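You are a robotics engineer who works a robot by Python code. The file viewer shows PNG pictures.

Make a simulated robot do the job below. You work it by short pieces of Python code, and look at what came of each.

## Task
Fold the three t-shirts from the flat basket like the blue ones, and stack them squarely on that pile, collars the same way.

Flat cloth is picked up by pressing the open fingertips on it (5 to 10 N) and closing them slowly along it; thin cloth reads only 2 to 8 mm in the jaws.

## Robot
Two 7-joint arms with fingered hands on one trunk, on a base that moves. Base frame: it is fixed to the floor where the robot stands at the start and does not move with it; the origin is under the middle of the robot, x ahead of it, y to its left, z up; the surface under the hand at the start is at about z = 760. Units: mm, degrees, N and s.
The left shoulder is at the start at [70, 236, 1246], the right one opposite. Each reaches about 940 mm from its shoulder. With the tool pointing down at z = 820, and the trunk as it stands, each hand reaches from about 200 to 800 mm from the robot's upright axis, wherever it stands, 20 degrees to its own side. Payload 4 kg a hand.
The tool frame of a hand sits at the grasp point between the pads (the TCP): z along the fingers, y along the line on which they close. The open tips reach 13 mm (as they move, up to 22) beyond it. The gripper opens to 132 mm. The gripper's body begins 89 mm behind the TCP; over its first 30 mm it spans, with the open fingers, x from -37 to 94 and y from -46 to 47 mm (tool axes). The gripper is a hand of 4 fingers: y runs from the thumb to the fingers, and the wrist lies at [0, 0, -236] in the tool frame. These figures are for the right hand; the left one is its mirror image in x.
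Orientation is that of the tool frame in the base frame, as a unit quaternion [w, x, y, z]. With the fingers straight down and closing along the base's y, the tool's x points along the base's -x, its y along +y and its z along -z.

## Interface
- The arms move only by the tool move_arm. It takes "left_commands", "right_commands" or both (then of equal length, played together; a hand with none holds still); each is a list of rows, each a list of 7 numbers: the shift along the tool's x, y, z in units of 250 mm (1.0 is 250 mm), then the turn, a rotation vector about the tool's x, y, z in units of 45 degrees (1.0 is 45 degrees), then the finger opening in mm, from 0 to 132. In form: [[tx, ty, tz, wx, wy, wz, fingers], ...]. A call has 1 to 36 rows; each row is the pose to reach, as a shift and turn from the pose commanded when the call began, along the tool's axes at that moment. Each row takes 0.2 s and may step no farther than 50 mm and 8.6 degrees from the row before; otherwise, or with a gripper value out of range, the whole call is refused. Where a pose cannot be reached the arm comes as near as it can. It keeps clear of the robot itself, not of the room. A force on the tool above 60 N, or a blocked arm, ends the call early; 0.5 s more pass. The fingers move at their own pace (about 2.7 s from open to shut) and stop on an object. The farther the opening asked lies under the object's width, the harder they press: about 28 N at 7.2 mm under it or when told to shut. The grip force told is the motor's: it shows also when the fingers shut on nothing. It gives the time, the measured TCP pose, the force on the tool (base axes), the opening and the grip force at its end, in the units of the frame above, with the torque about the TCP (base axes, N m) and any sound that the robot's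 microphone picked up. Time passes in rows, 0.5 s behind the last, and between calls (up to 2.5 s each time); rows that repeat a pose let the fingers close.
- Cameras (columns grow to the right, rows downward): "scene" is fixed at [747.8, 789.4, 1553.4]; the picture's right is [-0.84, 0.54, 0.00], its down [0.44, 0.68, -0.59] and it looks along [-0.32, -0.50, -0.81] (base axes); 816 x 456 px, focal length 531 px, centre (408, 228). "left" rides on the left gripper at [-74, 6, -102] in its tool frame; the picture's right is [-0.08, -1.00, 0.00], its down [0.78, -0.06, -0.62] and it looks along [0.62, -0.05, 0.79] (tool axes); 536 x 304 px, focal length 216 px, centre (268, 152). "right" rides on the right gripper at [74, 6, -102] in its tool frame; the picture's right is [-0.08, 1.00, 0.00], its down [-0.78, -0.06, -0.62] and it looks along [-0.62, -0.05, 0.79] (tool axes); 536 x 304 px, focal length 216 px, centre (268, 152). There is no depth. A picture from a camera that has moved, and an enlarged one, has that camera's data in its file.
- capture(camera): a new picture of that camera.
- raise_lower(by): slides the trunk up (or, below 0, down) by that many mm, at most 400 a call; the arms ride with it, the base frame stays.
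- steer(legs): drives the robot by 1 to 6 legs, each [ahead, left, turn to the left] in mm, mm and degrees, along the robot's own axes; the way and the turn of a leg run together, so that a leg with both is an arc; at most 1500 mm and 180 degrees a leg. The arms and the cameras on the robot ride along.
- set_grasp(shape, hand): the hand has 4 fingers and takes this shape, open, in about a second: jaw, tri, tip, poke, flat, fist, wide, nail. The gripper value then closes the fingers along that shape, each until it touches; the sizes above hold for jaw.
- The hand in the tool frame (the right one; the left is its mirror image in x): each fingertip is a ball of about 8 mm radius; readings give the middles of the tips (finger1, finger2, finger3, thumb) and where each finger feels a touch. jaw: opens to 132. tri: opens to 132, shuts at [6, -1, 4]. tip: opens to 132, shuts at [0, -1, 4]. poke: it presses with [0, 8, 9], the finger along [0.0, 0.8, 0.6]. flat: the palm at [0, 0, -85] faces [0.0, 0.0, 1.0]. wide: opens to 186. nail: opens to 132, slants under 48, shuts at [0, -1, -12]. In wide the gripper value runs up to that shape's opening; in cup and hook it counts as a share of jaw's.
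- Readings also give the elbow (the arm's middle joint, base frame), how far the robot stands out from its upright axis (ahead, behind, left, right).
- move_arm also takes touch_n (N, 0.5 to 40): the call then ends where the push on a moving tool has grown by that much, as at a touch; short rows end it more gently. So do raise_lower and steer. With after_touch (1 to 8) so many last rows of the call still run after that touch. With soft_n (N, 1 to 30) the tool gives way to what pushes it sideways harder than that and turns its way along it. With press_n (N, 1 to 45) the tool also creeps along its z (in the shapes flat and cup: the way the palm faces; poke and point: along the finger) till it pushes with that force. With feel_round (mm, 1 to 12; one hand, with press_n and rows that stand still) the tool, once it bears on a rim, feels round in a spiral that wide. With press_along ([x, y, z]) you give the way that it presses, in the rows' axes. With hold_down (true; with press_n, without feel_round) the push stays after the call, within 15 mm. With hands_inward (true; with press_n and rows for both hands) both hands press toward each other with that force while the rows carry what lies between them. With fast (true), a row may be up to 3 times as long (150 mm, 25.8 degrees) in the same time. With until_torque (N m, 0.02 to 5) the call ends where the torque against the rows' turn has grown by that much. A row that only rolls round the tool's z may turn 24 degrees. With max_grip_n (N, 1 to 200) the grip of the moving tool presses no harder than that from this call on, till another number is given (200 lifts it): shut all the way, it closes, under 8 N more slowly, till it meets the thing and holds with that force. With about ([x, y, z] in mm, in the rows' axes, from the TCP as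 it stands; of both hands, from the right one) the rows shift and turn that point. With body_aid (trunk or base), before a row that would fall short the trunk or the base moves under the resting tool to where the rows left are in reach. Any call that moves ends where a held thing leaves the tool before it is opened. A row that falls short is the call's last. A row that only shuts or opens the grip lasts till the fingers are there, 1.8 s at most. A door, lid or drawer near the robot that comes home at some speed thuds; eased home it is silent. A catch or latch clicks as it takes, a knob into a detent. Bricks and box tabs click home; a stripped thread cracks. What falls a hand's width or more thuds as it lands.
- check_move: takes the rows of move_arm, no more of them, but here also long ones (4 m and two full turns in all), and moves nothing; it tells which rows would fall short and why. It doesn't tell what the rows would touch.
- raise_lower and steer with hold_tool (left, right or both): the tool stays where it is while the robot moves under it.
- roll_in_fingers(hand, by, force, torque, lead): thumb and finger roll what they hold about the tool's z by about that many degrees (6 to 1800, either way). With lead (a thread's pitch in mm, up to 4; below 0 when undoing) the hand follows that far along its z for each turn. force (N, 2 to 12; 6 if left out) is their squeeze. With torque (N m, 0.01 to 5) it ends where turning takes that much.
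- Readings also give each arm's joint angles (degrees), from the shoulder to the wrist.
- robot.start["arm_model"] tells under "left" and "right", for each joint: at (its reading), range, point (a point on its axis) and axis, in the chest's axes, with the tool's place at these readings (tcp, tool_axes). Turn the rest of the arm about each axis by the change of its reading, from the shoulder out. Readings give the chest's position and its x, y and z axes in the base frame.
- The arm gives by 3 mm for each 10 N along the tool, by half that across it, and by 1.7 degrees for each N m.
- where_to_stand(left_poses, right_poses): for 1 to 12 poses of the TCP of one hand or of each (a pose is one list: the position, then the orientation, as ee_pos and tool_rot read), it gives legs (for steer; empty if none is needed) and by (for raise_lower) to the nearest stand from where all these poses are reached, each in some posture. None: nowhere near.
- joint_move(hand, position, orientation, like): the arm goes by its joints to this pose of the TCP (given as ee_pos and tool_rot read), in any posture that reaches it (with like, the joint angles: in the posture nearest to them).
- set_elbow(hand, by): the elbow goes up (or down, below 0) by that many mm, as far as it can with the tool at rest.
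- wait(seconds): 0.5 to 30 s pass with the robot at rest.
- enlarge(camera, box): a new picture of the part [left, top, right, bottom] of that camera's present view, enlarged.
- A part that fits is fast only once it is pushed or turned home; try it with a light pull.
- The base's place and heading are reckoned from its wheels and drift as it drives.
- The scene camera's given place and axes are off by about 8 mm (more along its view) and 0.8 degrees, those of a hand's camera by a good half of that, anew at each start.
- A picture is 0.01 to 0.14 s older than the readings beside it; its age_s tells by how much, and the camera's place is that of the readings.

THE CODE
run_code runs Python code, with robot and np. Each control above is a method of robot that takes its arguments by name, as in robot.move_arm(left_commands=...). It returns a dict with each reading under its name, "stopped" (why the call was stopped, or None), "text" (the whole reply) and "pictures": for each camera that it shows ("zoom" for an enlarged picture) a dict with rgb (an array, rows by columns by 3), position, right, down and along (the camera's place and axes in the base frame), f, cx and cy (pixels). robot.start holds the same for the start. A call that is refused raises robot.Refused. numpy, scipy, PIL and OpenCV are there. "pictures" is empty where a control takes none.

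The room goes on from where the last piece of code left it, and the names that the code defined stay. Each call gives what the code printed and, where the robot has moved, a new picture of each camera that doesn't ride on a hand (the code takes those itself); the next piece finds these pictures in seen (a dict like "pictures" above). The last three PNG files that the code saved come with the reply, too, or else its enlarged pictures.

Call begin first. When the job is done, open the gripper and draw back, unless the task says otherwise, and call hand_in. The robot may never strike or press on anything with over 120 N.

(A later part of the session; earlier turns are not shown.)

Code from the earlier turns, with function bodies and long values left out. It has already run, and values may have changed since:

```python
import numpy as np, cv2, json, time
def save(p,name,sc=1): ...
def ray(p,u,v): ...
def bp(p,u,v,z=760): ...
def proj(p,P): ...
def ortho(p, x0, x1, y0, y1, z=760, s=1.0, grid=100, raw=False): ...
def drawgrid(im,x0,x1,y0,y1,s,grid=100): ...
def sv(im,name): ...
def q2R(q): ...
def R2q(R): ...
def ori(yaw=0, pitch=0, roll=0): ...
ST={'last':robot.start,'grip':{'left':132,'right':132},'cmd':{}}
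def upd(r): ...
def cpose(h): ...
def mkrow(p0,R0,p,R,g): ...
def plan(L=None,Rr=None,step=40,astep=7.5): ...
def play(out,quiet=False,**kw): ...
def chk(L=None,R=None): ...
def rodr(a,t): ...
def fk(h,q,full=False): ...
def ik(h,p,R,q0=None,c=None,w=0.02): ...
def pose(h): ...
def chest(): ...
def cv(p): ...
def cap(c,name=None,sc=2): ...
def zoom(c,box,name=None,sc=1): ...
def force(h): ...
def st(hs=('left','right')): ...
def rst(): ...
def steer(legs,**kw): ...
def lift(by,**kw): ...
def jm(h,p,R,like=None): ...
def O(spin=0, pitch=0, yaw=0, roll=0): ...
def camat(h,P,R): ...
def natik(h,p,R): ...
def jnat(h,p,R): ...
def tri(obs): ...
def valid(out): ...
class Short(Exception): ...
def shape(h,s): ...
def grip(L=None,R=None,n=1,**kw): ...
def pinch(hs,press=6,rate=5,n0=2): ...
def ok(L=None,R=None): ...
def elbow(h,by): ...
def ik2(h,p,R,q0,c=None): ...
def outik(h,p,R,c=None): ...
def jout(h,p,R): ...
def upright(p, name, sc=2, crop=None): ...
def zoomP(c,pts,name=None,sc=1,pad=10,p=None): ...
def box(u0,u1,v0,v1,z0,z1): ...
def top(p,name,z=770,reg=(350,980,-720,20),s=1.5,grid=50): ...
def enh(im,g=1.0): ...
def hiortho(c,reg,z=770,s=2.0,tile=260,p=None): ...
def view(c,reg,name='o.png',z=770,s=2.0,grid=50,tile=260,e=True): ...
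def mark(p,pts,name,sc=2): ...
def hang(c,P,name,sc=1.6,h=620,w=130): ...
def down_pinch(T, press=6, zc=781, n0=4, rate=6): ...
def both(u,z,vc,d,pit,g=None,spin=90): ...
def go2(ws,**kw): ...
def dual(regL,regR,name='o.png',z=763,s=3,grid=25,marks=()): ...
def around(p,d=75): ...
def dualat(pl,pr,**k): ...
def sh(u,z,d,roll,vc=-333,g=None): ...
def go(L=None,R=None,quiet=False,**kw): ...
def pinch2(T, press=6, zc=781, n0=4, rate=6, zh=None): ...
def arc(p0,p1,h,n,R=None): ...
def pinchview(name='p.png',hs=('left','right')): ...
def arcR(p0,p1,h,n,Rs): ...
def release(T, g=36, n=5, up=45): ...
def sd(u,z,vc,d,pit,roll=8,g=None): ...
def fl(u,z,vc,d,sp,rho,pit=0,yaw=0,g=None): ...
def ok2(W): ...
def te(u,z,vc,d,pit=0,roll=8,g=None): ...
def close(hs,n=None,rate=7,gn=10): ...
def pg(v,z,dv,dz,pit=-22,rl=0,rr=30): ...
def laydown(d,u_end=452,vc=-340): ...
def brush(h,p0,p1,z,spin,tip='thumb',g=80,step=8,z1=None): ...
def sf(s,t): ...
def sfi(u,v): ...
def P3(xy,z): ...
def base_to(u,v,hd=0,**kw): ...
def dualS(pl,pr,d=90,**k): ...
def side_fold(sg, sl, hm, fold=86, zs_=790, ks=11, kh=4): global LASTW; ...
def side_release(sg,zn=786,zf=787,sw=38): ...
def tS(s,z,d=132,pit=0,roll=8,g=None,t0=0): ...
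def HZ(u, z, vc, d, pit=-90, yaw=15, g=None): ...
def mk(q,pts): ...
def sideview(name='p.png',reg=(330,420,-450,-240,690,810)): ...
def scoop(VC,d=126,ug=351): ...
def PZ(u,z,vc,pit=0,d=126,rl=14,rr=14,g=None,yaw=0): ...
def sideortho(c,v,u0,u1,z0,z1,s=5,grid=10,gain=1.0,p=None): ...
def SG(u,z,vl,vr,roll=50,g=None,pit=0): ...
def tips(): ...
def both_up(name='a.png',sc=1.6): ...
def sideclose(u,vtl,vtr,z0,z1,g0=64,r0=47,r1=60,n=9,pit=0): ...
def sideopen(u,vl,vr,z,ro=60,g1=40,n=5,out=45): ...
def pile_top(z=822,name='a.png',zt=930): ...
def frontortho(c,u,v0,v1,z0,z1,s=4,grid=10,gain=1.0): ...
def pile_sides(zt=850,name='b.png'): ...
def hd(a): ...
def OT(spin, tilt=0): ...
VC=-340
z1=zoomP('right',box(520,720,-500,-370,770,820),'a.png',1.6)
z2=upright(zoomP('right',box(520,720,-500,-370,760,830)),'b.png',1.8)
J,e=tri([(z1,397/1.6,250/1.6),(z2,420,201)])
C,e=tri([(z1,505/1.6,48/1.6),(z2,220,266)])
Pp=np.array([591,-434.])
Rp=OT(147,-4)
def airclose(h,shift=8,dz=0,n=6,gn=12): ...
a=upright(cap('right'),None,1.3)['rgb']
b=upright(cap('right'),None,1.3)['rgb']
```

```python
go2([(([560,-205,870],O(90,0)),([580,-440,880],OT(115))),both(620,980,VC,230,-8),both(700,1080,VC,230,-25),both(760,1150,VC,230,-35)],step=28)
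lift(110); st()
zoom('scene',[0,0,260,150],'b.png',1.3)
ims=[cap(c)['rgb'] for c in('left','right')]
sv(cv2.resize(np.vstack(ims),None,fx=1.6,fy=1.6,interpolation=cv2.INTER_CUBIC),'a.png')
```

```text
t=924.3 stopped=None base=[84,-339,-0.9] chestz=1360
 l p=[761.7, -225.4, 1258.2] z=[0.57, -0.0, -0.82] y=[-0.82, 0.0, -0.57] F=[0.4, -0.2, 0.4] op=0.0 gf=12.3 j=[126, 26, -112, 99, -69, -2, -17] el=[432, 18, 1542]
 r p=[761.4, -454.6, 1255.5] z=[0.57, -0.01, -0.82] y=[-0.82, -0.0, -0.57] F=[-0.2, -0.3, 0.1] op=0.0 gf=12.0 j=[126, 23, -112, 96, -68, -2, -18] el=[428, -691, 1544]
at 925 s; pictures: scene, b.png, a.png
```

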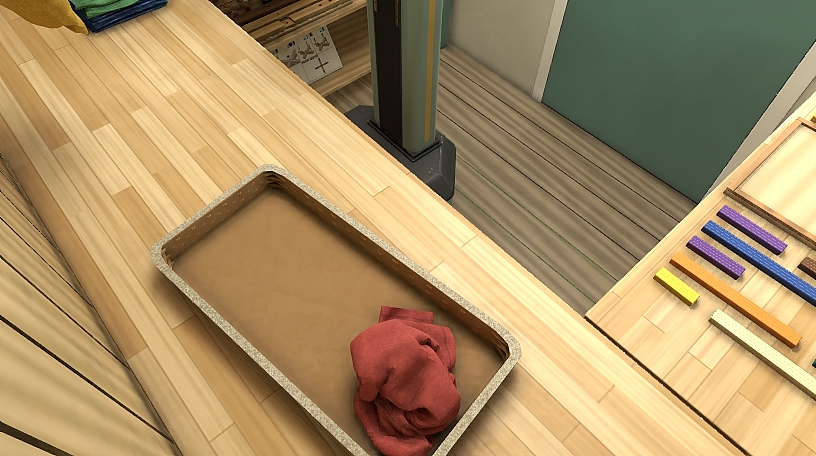

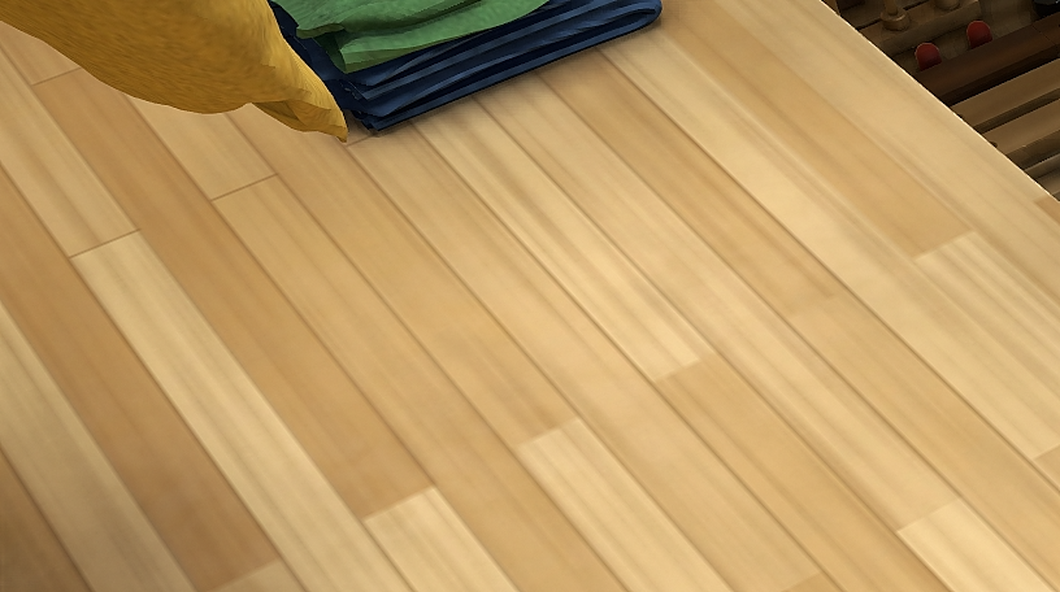

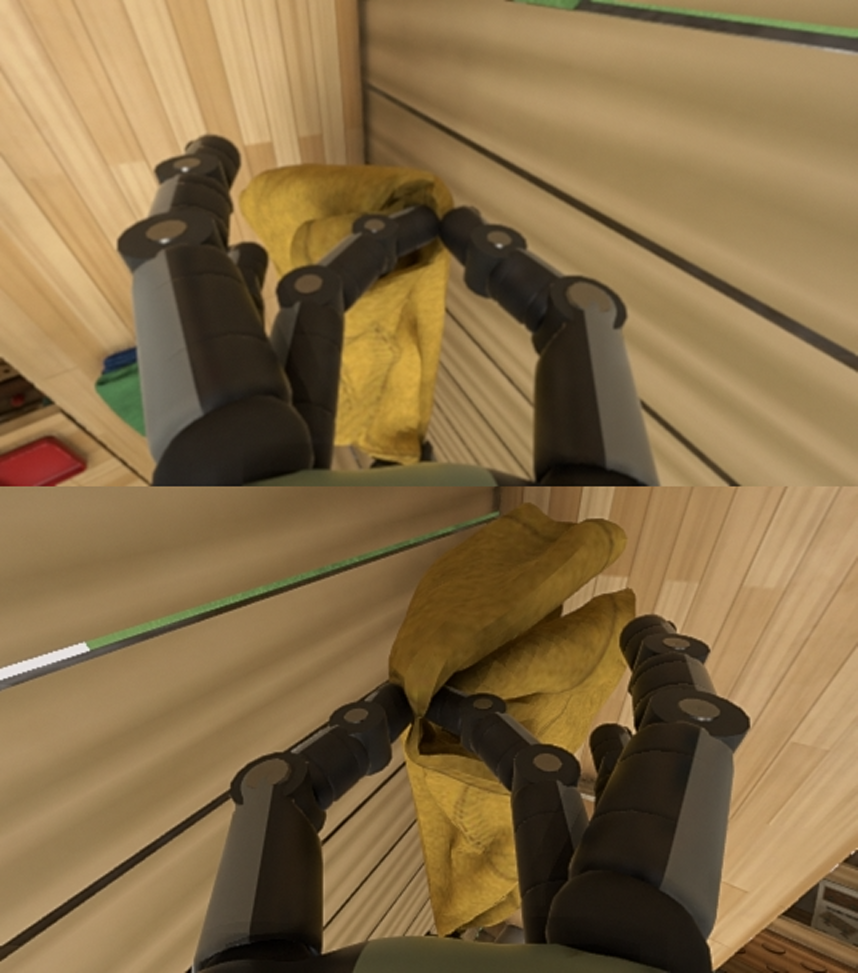

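```python
go2([both(720,1200,-440,230,-25)],step=35); lift(-110)
go2([both(690,1000,-440,230,-15),both(640,930,-410,230,-8),both(580,860,-350,230,0),both(540,815,-295,230,0),both(530,798,-280,230,0)],step=24); st()
view('scene',(400,980,-650,-80),'a.png',z=772,s=1.7,grid=50,e=True,tile=300)
ims=[cap(c)['rgb'] for c in('left','right')]
sv(cv2.resize(np.vstack(ims),None,fx=1.6,fy=1.6,interpolation=cv2.INTER_CUBIC),'b.png')
```

```text
t=934.4 stopped=None base=[84,-339,-0.9] chestz=1252
 l p=[529.7, -165.5, 796.1] z=[-0.0, 0.0, -1.0] y=[-1.0, -0.0, 0.0] F=[0.1, -0.0, -0.8] op=0.0 gf=12.1 j=[94, 35, -124, 113, -60, -8, -14] el=[464, 66, 1260]
 r p=[529.9, -395.6, 799.0] z=[0.0, 0.0, -1.0] y=[-1.0, -0.0, -0.0] F=[0.3, -0.3, 0.0] op=0.0 gf=11.6 j=[92, 14, -119, 104, -61, -5, -3] el=[497, -642, 1253]
at 935 s; pictures: scene, a.png, b.png
```

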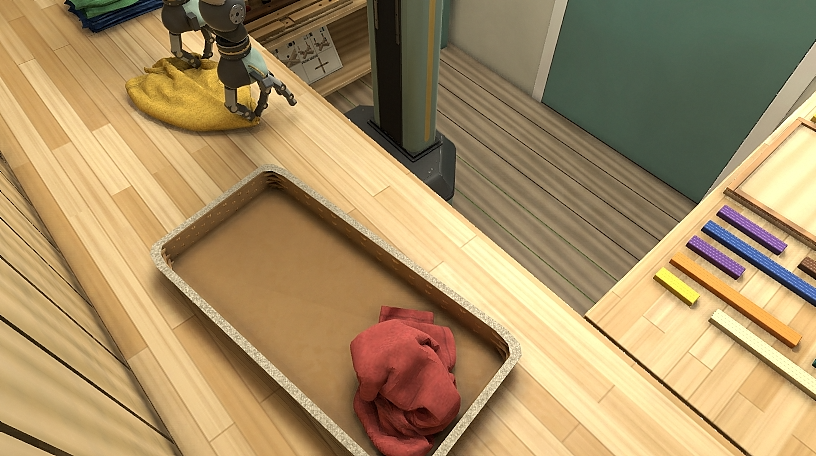

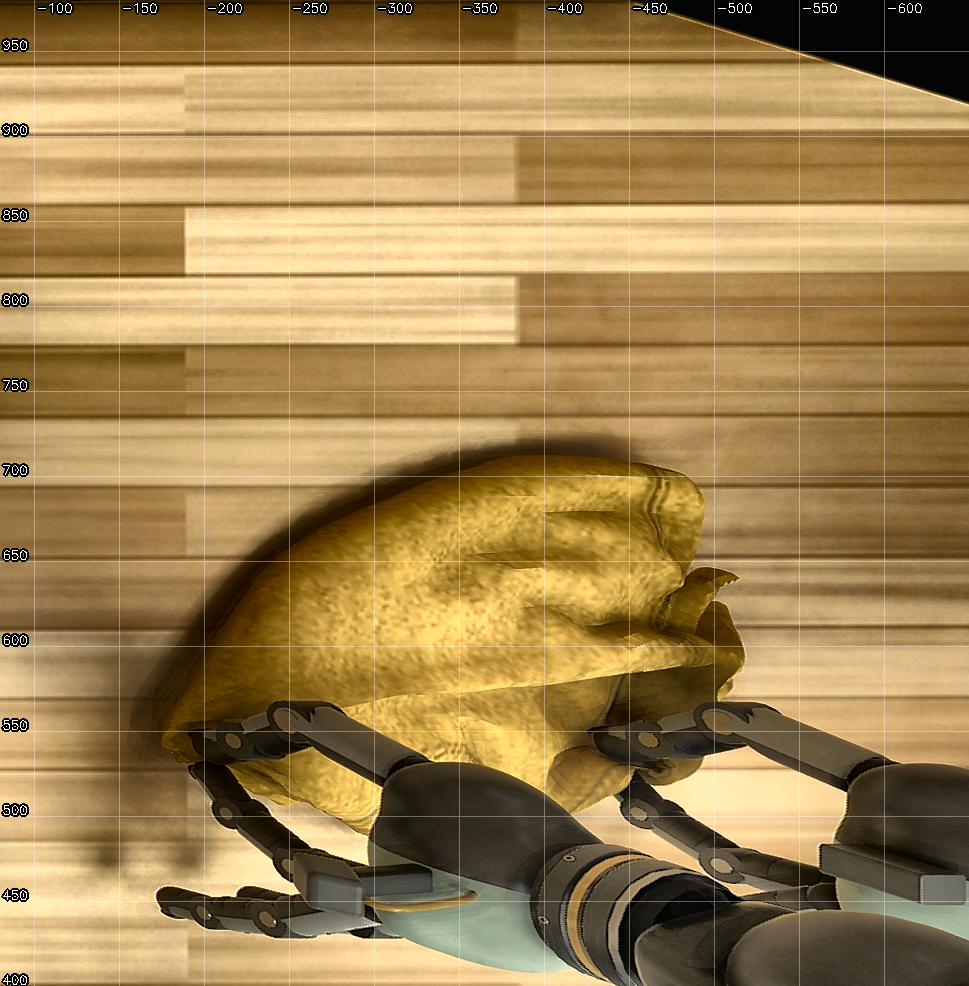

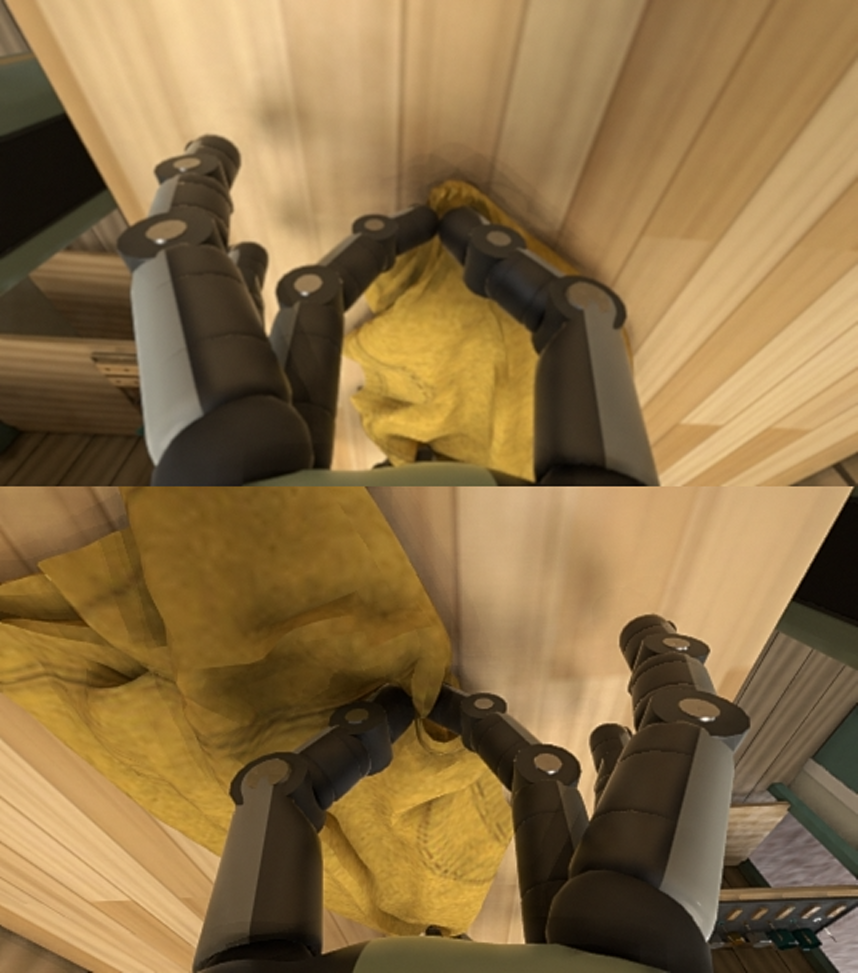

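```python
go(R=[([530,-395,790],O(90,0))],step=10)
release({'right':(-12,0)},g=40,up=60)
go(R=[([480,-480,890],O(0,0),132)],step=45); st()
view('right',(430,730,-600,-330),'b.png',z=768,s=3.3,grid=25,e=True)
```

```text
t=940.8 stopped=None base=[84,-339,-0.9] chestz=1252
 l p=[529.1, -166.6, 797.3] z=[-0.0, 0.0, -1.0] y=[-1.0, -0.0, 0.0] F=[-0.1, 0.7, 0.0] op=0.0 gf=11.7 j=[94, 35, -124, 113, -60, -8, -14] el=[466, 67, 1260]
 r p=[482.4, -480.4, 889.3] z=[0.0, 0.0, -1.0] y=[0.0, 1.0, 0.0] F=[0.2, -0.1, -0.1] op=132.0 gf=0.1 j=[100, 33, -112, 126, -72, -3, 90] el=[455, -745, 1295]
at 941 s; pictures: scene, b.png
```

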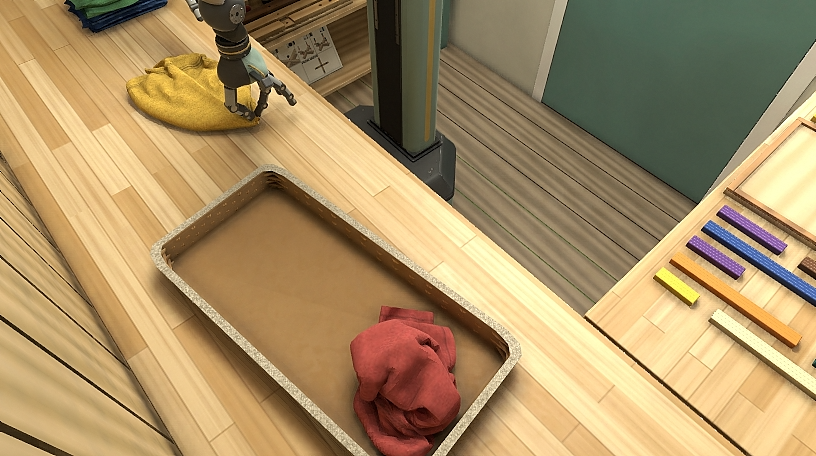

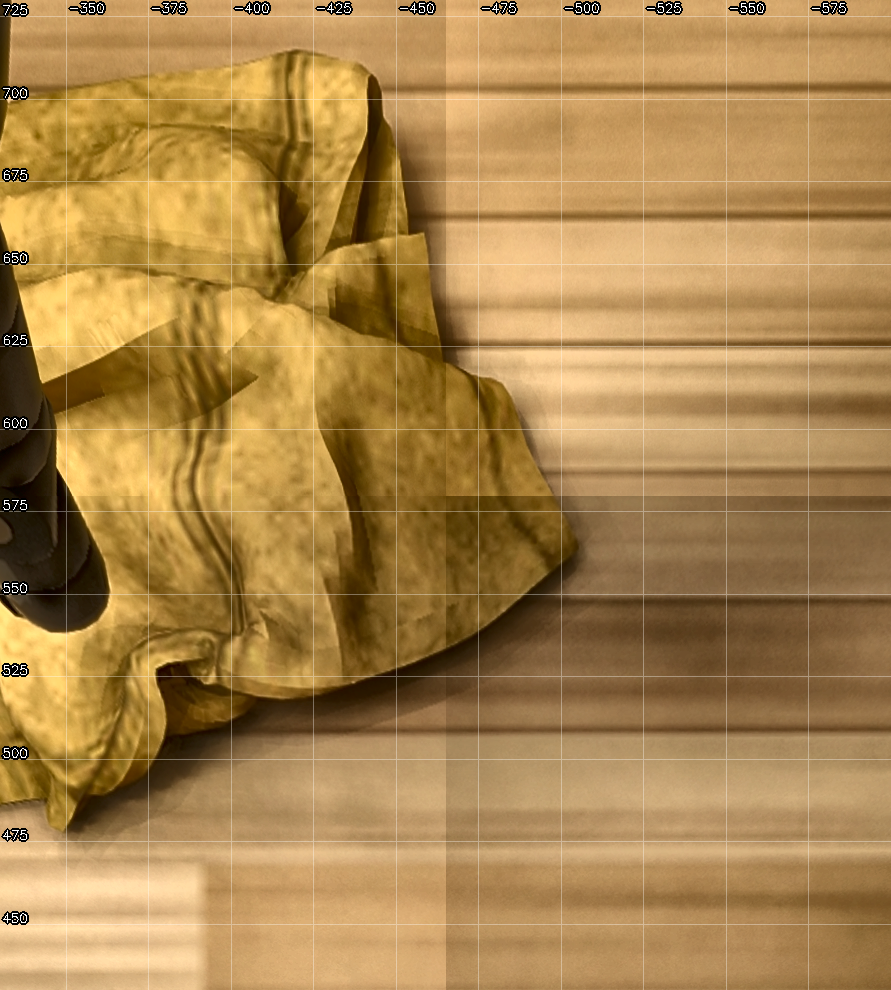

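```python
e=np.array([548,-484.]); s=125
go(R=[([520,-490,870],OT(70),60)],step=45)
pinch2({'right':(e+hd(s-90)*3,OT(s),38,hd(s-90)*14)},zh=820,zc=779,press=7,n0=5)
pinchview('a.png',hs=('right',))
go(R=[(pose('right')[0]+[0,5,50],OT(110))],step=14); st()
upright(cap('right'),'b.png',1.5)
```

```text
right pinched at [ 564.3 -474.   775.6] op 0.0 F [1.2 0.3 4.7]
t=951.3 stopped=None base=[84,-339,-0.9] chestz=1254
 l p=[529.1, -166.4, 797.5] z=[-0.0, 0.0, -1.0] y=[-1.0, -0.0, 0.0] F=[0.1, -0.0, -0.1] op=0.0 gf=12.5 j=[94, 35, -124, 112, -60, -8, -15] el=[465, 64, 1261]
 r p=[562.7, -469.6, 823.3] z=[-0.0, -0.0, -1.0] y=[-0.94, -0.34, 0.0] F=[-0.6, 0.1, 0.4] op=0.0 gf=12.3 j=[96, 25, -120, 104, -62, -2, -34] el=[480, -706, 1270]
at 951 s; pictures: scene, a.png, b.png
```

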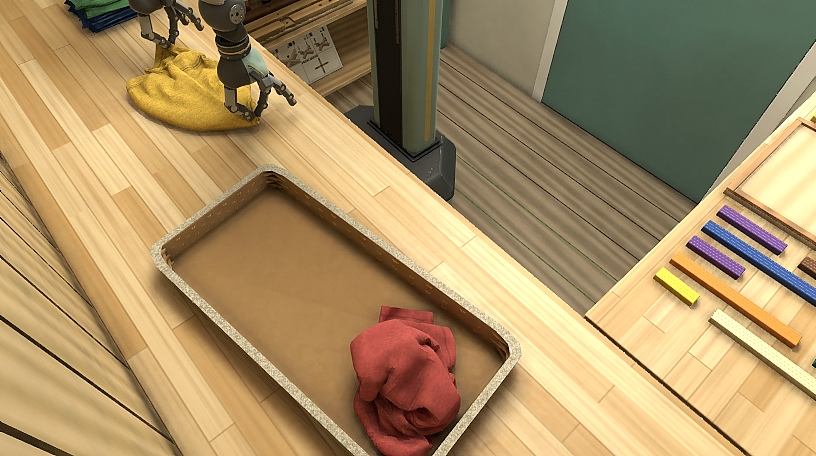

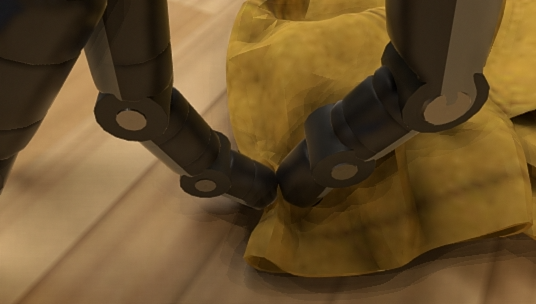

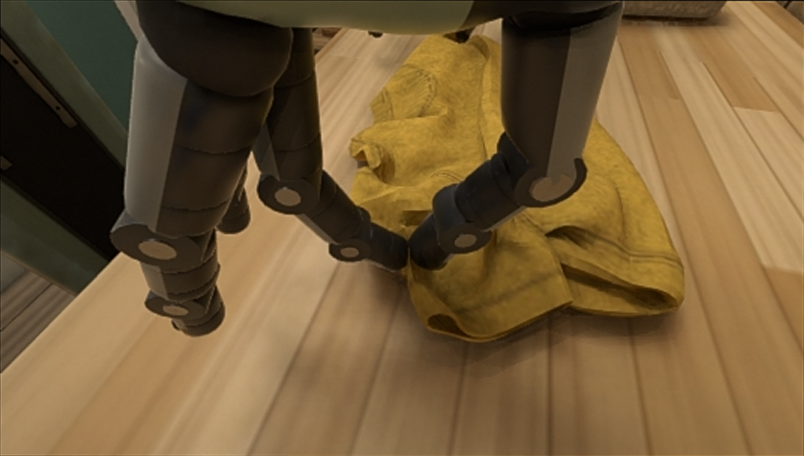

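```python
release({'left':(-10,0)},g=44,up=70)
go(L=[([520,-60,950],O(90,-10),132),([600,40,1020],O(90,-50,-30),132)],R=[([590,-450,950],O(100,0)),([660,-420,1100],O(90,-15))],step=35)
lift(170)
go(L=[([580,20,1150],O(90,-65,-40),132)],R=[([700,-380,1290],O(90,-20))],step=35); st()
hang('left',[700,-380,1290],'a.png',w=190,sc=2)
```

```text
t=962.3 stopped=None base=[84,-339,-0.9] chestz=1422
 l p=[581.9, 20.8, 1152.0] z=[0.7, -0.58, -0.42] y=[-0.32, 0.27, -0.91] F=[0.5, 0.7, 0.0] op=132.1 gf=0.0 j=[111, 110, -130, 121, -18, 16, -118] el=[81, 232, 1368]
 r p=[699.0, -380.1, 1290.7] z=[0.35, 0.01, -0.94] y=[-0.94, -0.0, -0.35] F=[0.8, 0.7, -0.4] op=0.0 gf=12.3 j=[127, 12, -113, 92, -69, 16, -12] el=[437, -625, 1621]
at 963 s; pictures: scene, a.png
```

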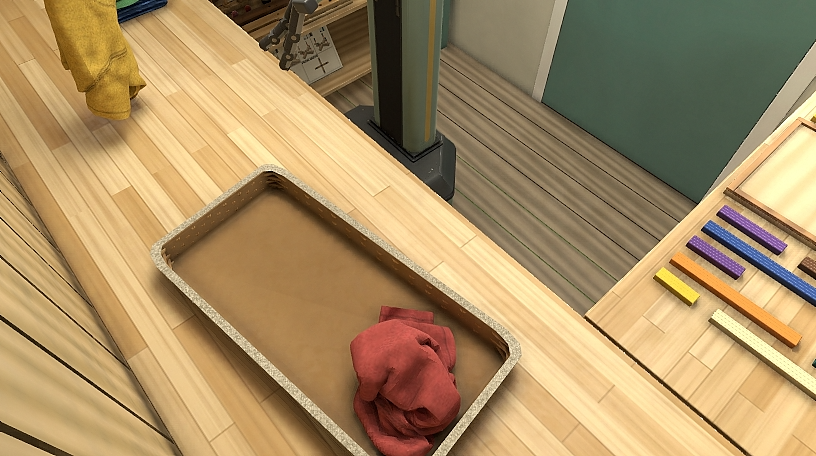

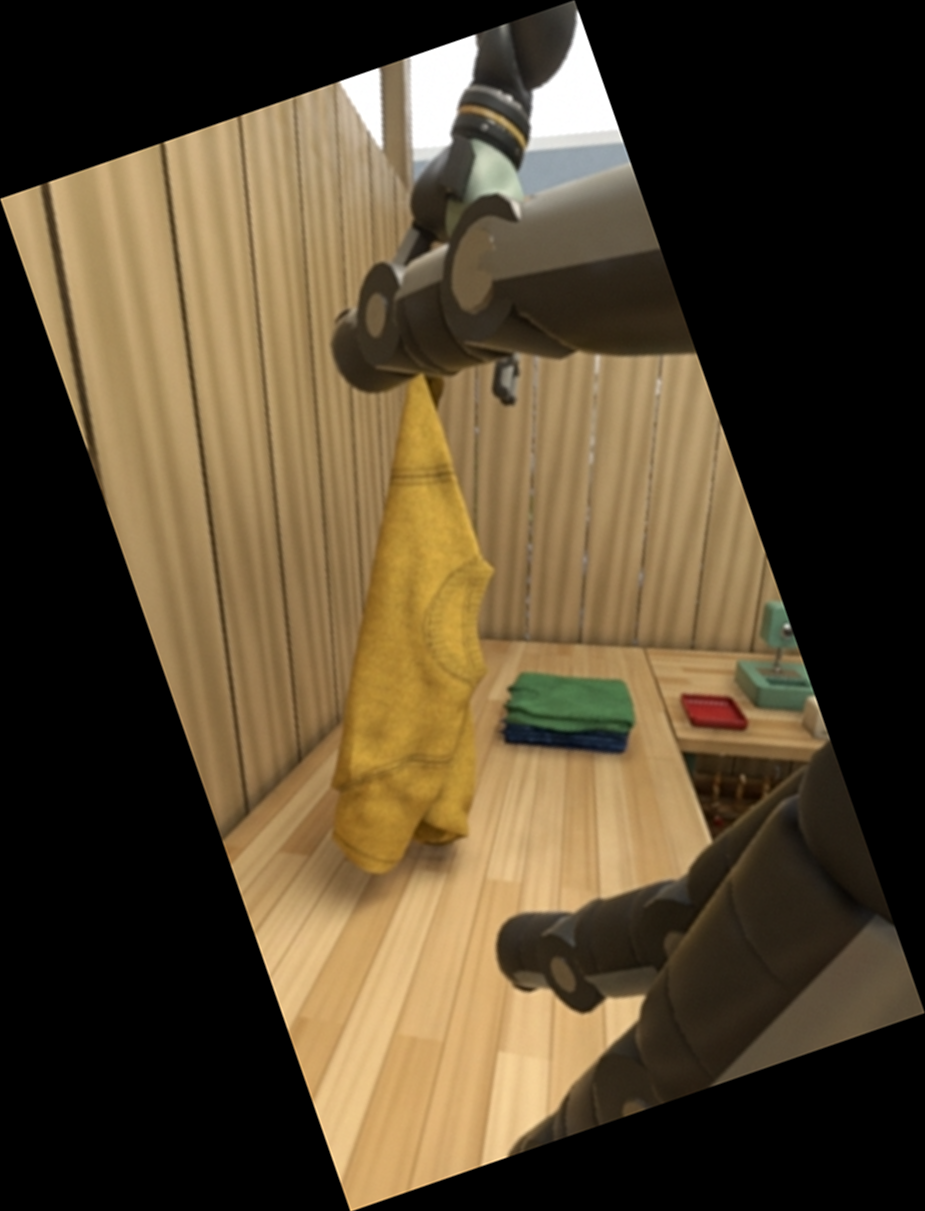

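```python
go(L=[([560,100,1180],O(90,-30,-10),132)],step=40)
R=[([740,-170,1290],O(90,-20,0,roll=10))]
print(ok(R=R)); go(R=R,step=26); lift(-70)
go(R=[([725,-200,1180],O(90,-18,0,roll=8))],step=24); lift(-100)
R=[([680,-290,1020],O(90,-12,0,roll=6)),([610,-400,905],O(90,-4,0,roll=3)),([550,-510,835],O(90,0)),([525,-570,805],O(90,0))]
print(ok(R=R)); go(R=R,step=24); st()
go(L=[([540,-60,980],O(140,0),132),([520,-210,900],O(180,0),132)],step=45)
view('scene',(400,980,-650,-80),'a.png',z=772,s=1.7,grid=50,e=True,tile=300)
view('left',(470,780,-370,-70),'b.png',z=768,s=3,grid=25,e=True)
```

```text
ok
ok
t=981.4 stopped=None base=[84,-339,-0.9] chestz=1255
 l p=[560.1, 99.0, 1011.8] z=[0.49, -0.09, -0.87] y=[-0.85, 0.15, -0.5] F=[0.3, -0.8, -0.6] op=132.1 gf=0.0 j=[114, 99, -104, 126, -70, -7, -72] el=[152, 243, 1237]
 r p=[525.5, -570.4, 805.2] z=[-0.01, 0.0, -1.0] y=[-1.0, -0.0, 0.01] F=[-0.1, -0.4, 0.2] op=0.0 gf=12.3 j=[97, 41, -126, 113, -58, -7, -23] el=[429, -793, 1270]
at 986 s; pictures: scene, a.png, b.png
```

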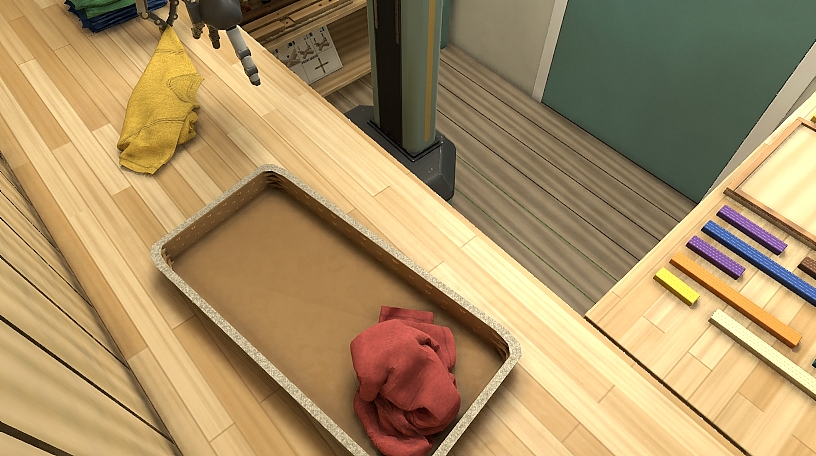

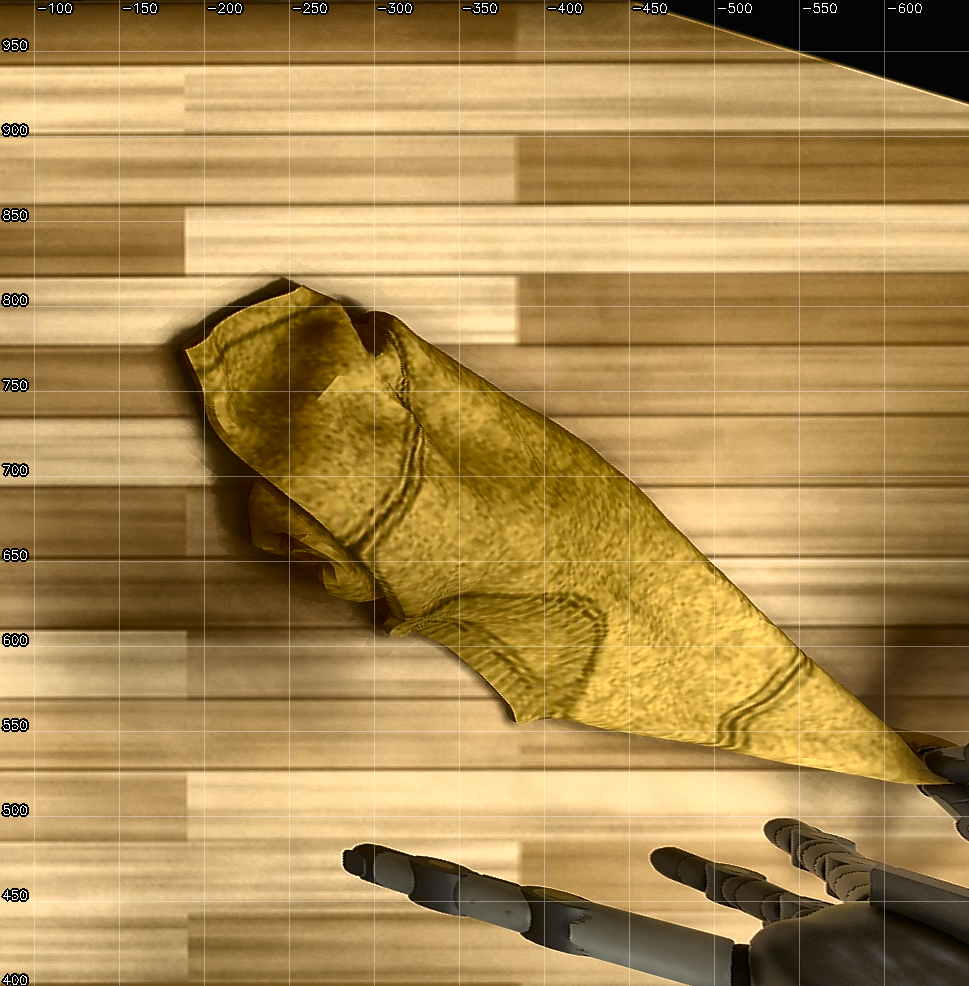

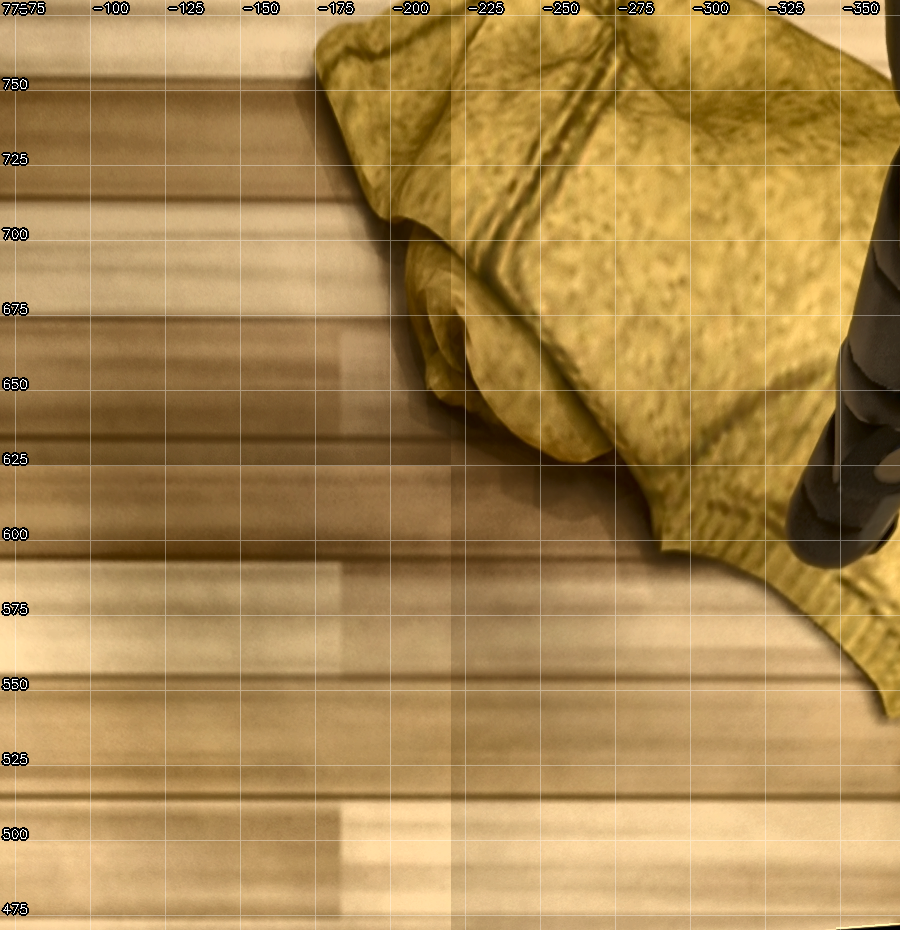

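```python
e=np.array([746,-183.]); s=22
L=[([640,-190,900],OT(90),60),([*e,850],OT(s),38)]
print(ok(L=L)); go(L=L[:1],step=45); go(L=L[1:],step=45)
pinch2({'left':(e+hd(s-90)*2,OT(s),38,hd(s-90)*14)},zh=815,zc=779,press=7,n0=5)
pinchview('a.png',hs=('left',))
go(L=[(pose('left')[0]+[-15,0,55],OT(40))],step=14); st()
upright(cap('left'),'b.png',1.5)
```

```text
ok
left pinched at [ 755.1 -198.1  775.3] op 0.3 F [-0.2 -2.4  8.1]
t=999.2 stopped=None base=[84,-339,-0.9] chestz=1256
 l p=[739.9, -197.9, 827.0] z=[-0.0, 0.01, -1.0] y=[-0.64, 0.77, 0.01] F=[0.5, -0.3, 0.1] op=0.3 gf=12.1 j=[91, 13, -118, 58, -66, 15, -91] el=[507, -61, 1244]
 r p=[526.5, -571.5, 804.9] z=[-0.01, 0.0, -1.0] y=[-1.0, -0.0, 0.01] F=[-0.8, 0.3, -0.3] op=0.0 gf=11.5 j=[96, 42, -126, 113, -59, -8, -23] el=[427, -792, 1269]
at 999 s; pictures: scene, a.png, b.png
```

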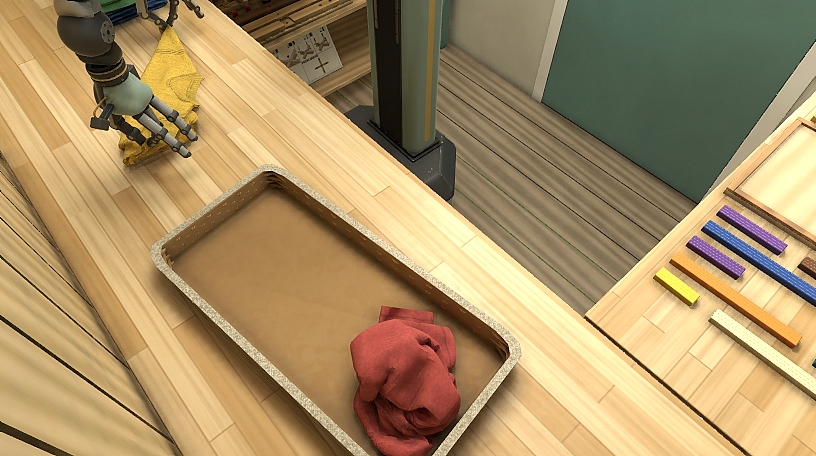

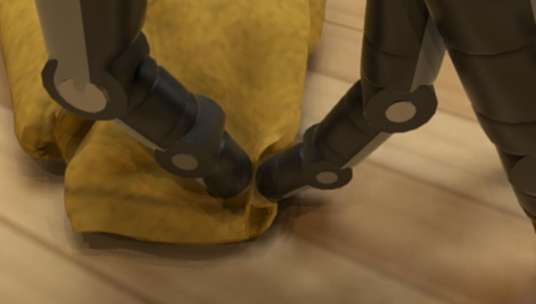

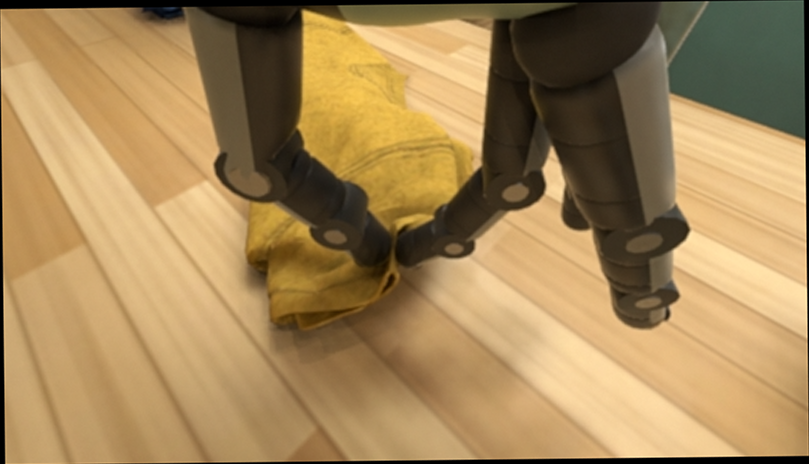

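```python
go2([(([700,-170,900],OT(60)),([570,-550,890],O(90,0))),both(670,1000,VC,400,-12),both(720,1090,VC,400,-25),both(760,1150,VC,400,-35)],step=28)
lift(110); st()
r=go2([both(760,1260,VC,470,-35)],step=8,touch_n=2.0); print(r['stopped']); st()
zoom('scene',[0,0,260,150],'b.png',1.3)
ims=[cap(c)['rgb'] for c in('left','right')]
sv(cv2.resize(np.vstack(ims),None,fx=1.6,fy=1.6,interpolation=cv2.INTER_CUBIC),'a.png')
```

```text
t=1005.8 stopped=None base=[84,-339,-0.9] chestz=1365
 l p=[760.8, -140.0, 1254.1] z=[0.57, 0.01, -0.82] y=[-0.82, 0.0, -0.57] F=[-1.1, -0.7, 0.6] op=0.3 gf=12.4 j=[126, 38, -113, 102, -69, -4, -26] el=[409, 82, 1526]
 r p=[765.1, -540.8, 1258.1] z=[0.57, 0.0, -0.82] y=[-0.82, -0.0, -0.57] F=[0.2, 0.1, -1.1] op=0.0 gf=12.2 j=[126, 36, -113, 99, -67, -3, -28] el=[403, -758, 1529]
None
t=1008.0 stopped=None base=[84,-339,-0.9] chestz=1365
 l p=[759.9, -104.1, 1261.5] z=[0.57, 0.0, -0.82] y=[-0.82, -0.0, -0.57] F=[0.6, -1.1, -0.2] op=0.3 gf=12.7 j=[127, 43, -113, 103, -69, -4, -31] el=[391, 107, 1519]
 r p=[759.0, -574.0, 1261.6] z=[0.57, -0.0, -0.82] y=[-0.82, 0.0, -0.57] F=[-0.2, -0.1, 0.2] op=0.0 gf=12.1 j=[126, 40, -113, 101, -68, -3, -31] el=[386, -785, 1523]
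at 1008 s; pictures: scene, b.png, a.png
```

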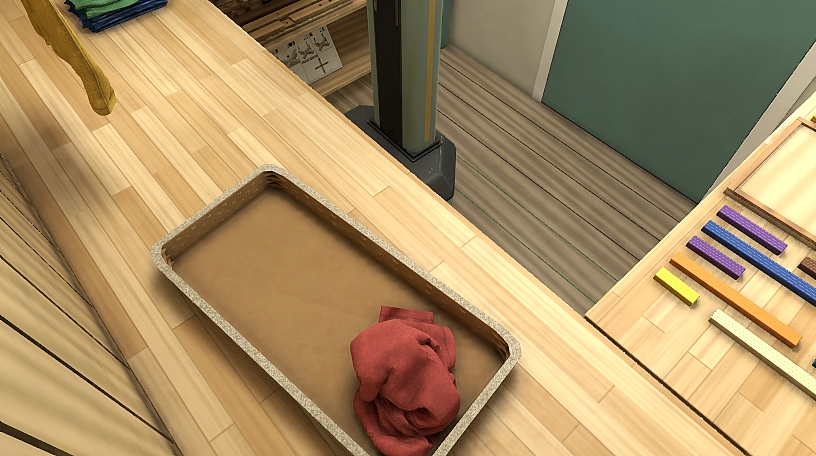

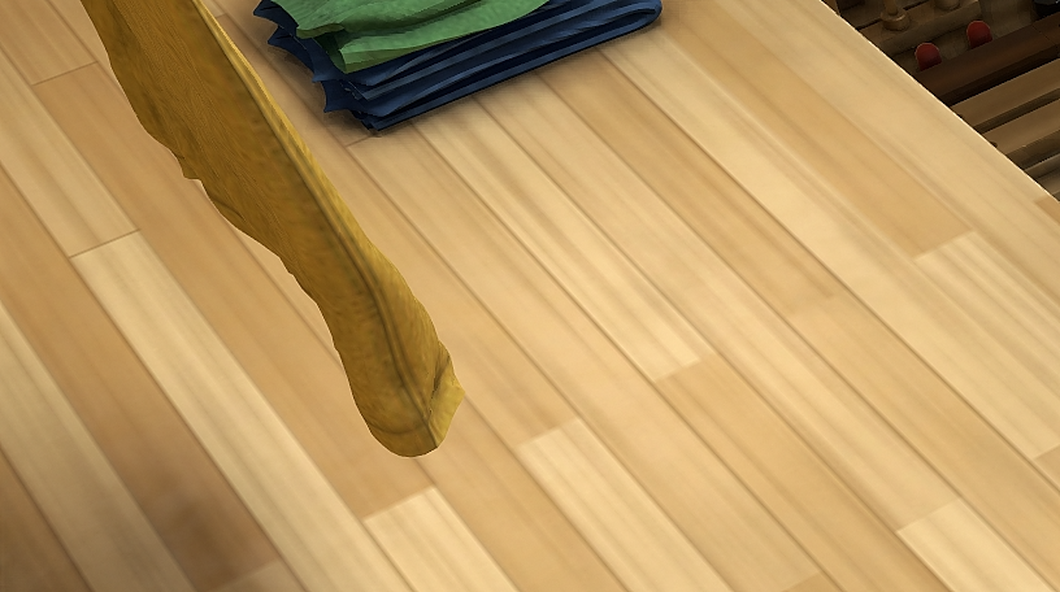

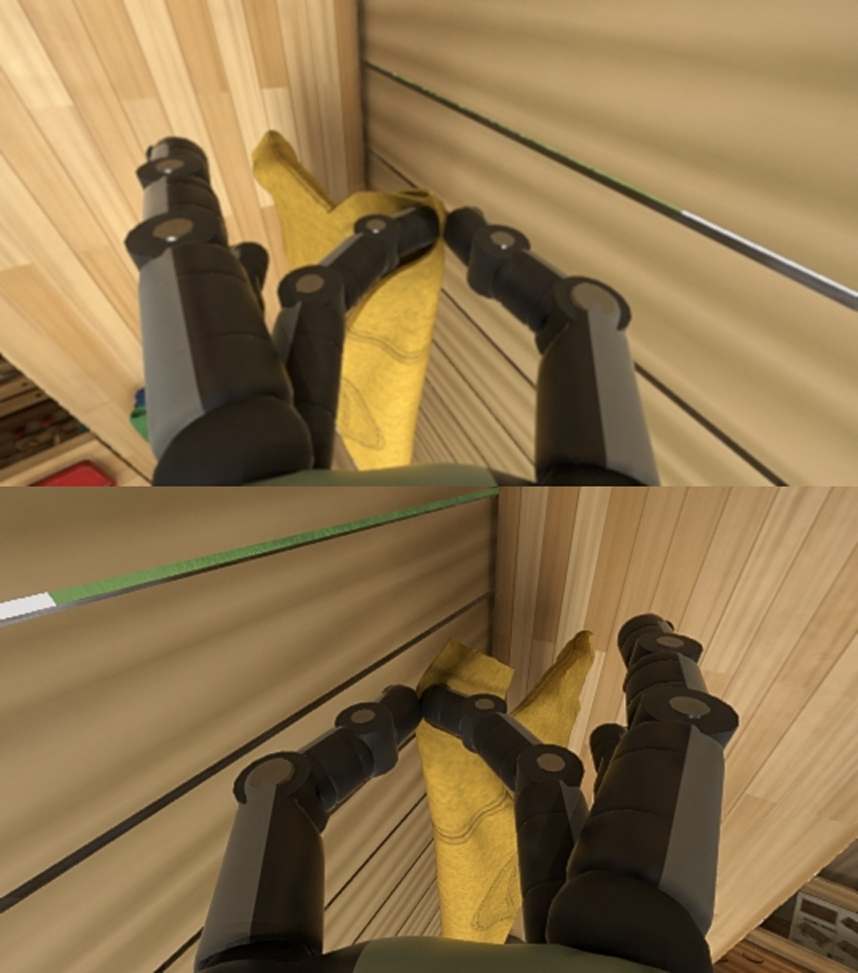

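```python
d=462
zc=ST['last']['chest position'][2]; dz=1245-zc
go2([both(885,1160-dz,VC,d,-48)],step=35); lift(dz)
go2([both(850,1075,VC,d,-42),both(750,960,VC,d,-28),both(620,875,VC,d,-10),both(500,850,VC,d,0)],step=26); st()
view('scene',(400,980,-650,-80),'a.png',z=765,s=1.7,grid=50,e=True,tile=300)
ims=[cap(c)['rgb'] for c in('left','right')]
sv(cv2.resize(np.vstack(ims),None,fx=1.6,fy=1.6,interpolation=cv2.INTER_CUBIC),'b.png')
```

```text
t=1017.5 stopped=None base=[84,-339,-0.9] chestz=1242
 l p=[500.1, -112.4, 850.9] z=[-0.01, -0.0, -1.0] y=[-1.0, -0.0, 0.01] F=[0.4, -0.1, 0.2] op=0.3 gf=12.1 j=[104, 48, -124, 125, -65, -5, -16] el=[414, 129, 1288]
 r p=[496.3, -571.5, 849.3] z=[-0.01, -0.0, -1.0] y=[-1.0, 0.0, 0.01] F=[-0.2, 0.8, -0.1] op=0.0 gf=11.8 j=[104, 45, -124, 124, -65, -5, -16] el=[409, -807, 1287]
at 1018 s; pictures: scene, a.png, b.png
```

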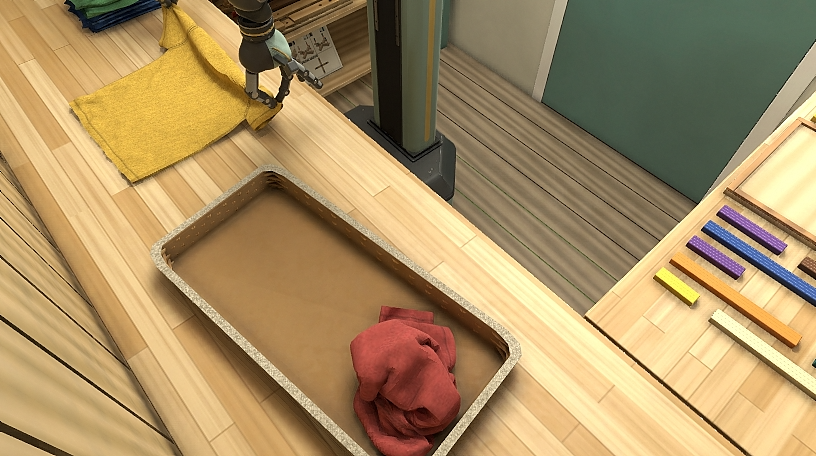

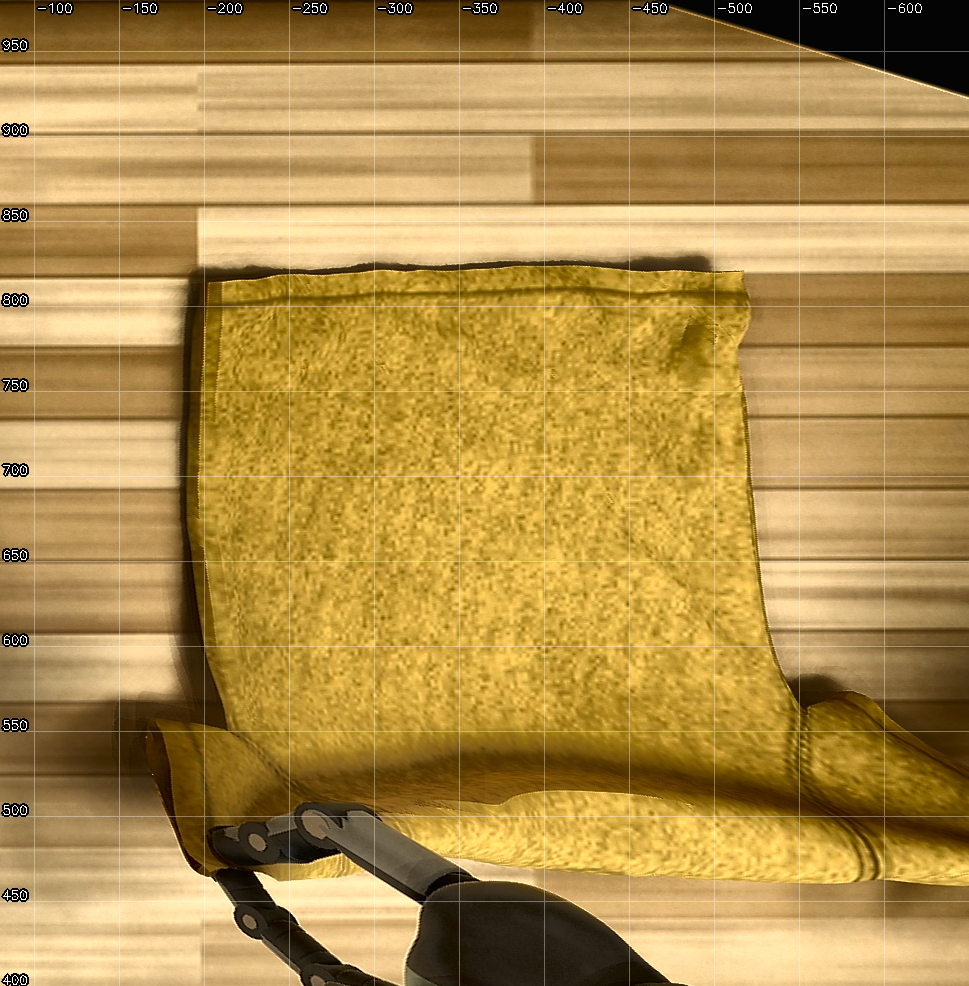

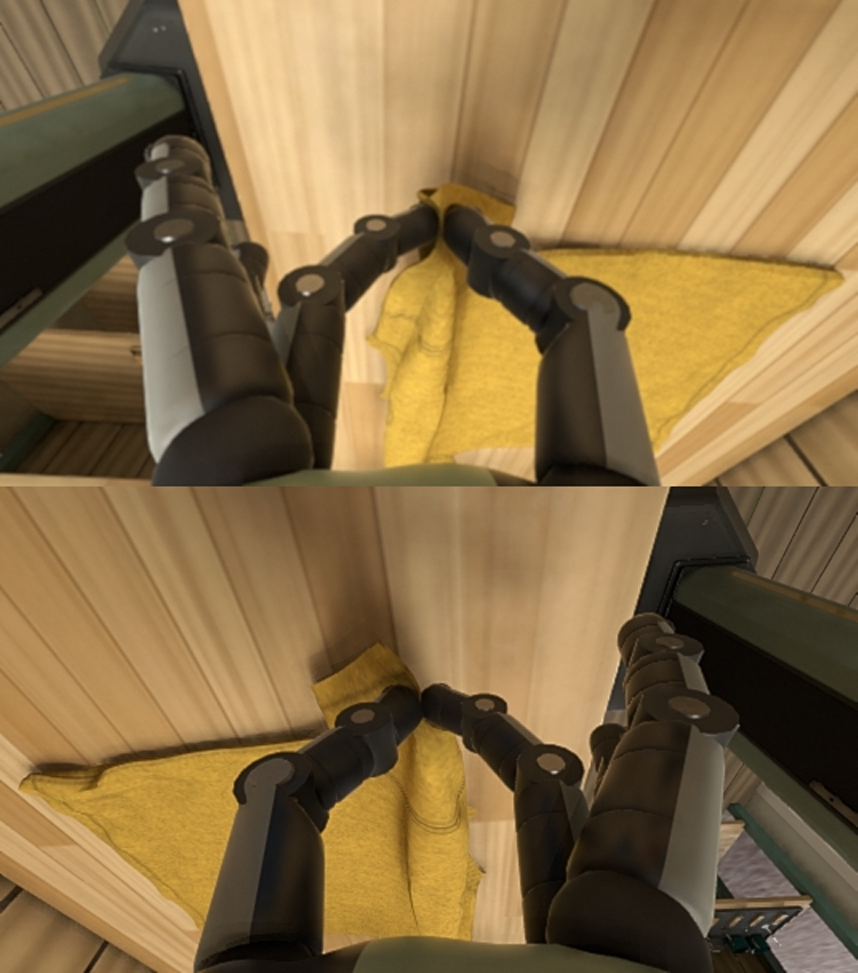

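```python
go2([both(522,832,VC,d,0),both(542,808,VC,d,0),both(548,788,VC,d,0)],step=10); st()
ims=[cap(c)['rgb'] for c in('left','right')]
sv(cv2.resize(np.vstack(ims),None,fx=1.6,fy=1.6,interpolation=cv2.INTER_CUBIC),'b.png')
zoom('scene',[60,0,330,190],'a.png',1.5)
```

```text
t=1020.8 stopped=None base=[84,-339,-0.9] chestz=1235
 l p=[546.5, -112.6, 788.1] z=[-0.01, -0.0, -1.0] y=[-1.0, -0.0, 0.01] F=[-0.3, 0.1, 0.5] op=0.3 gf=12.0 j=[96, 43, -124, 111, -61, -6, -24] el=[440, 110, 1244]
 r p=[544.3, -574.3, 788.5] z=[-0.01, -0.0, -1.0] y=[-1.0, 0.0, 0.01] F=[0.4, 0.2, 0.4] op=0.0 gf=12.1 j=[97, 40, -125, 110, -59, -5, -24] el=[430, -786, 1251]
at 1021 s; pictures: scene, b.png, a.png
```

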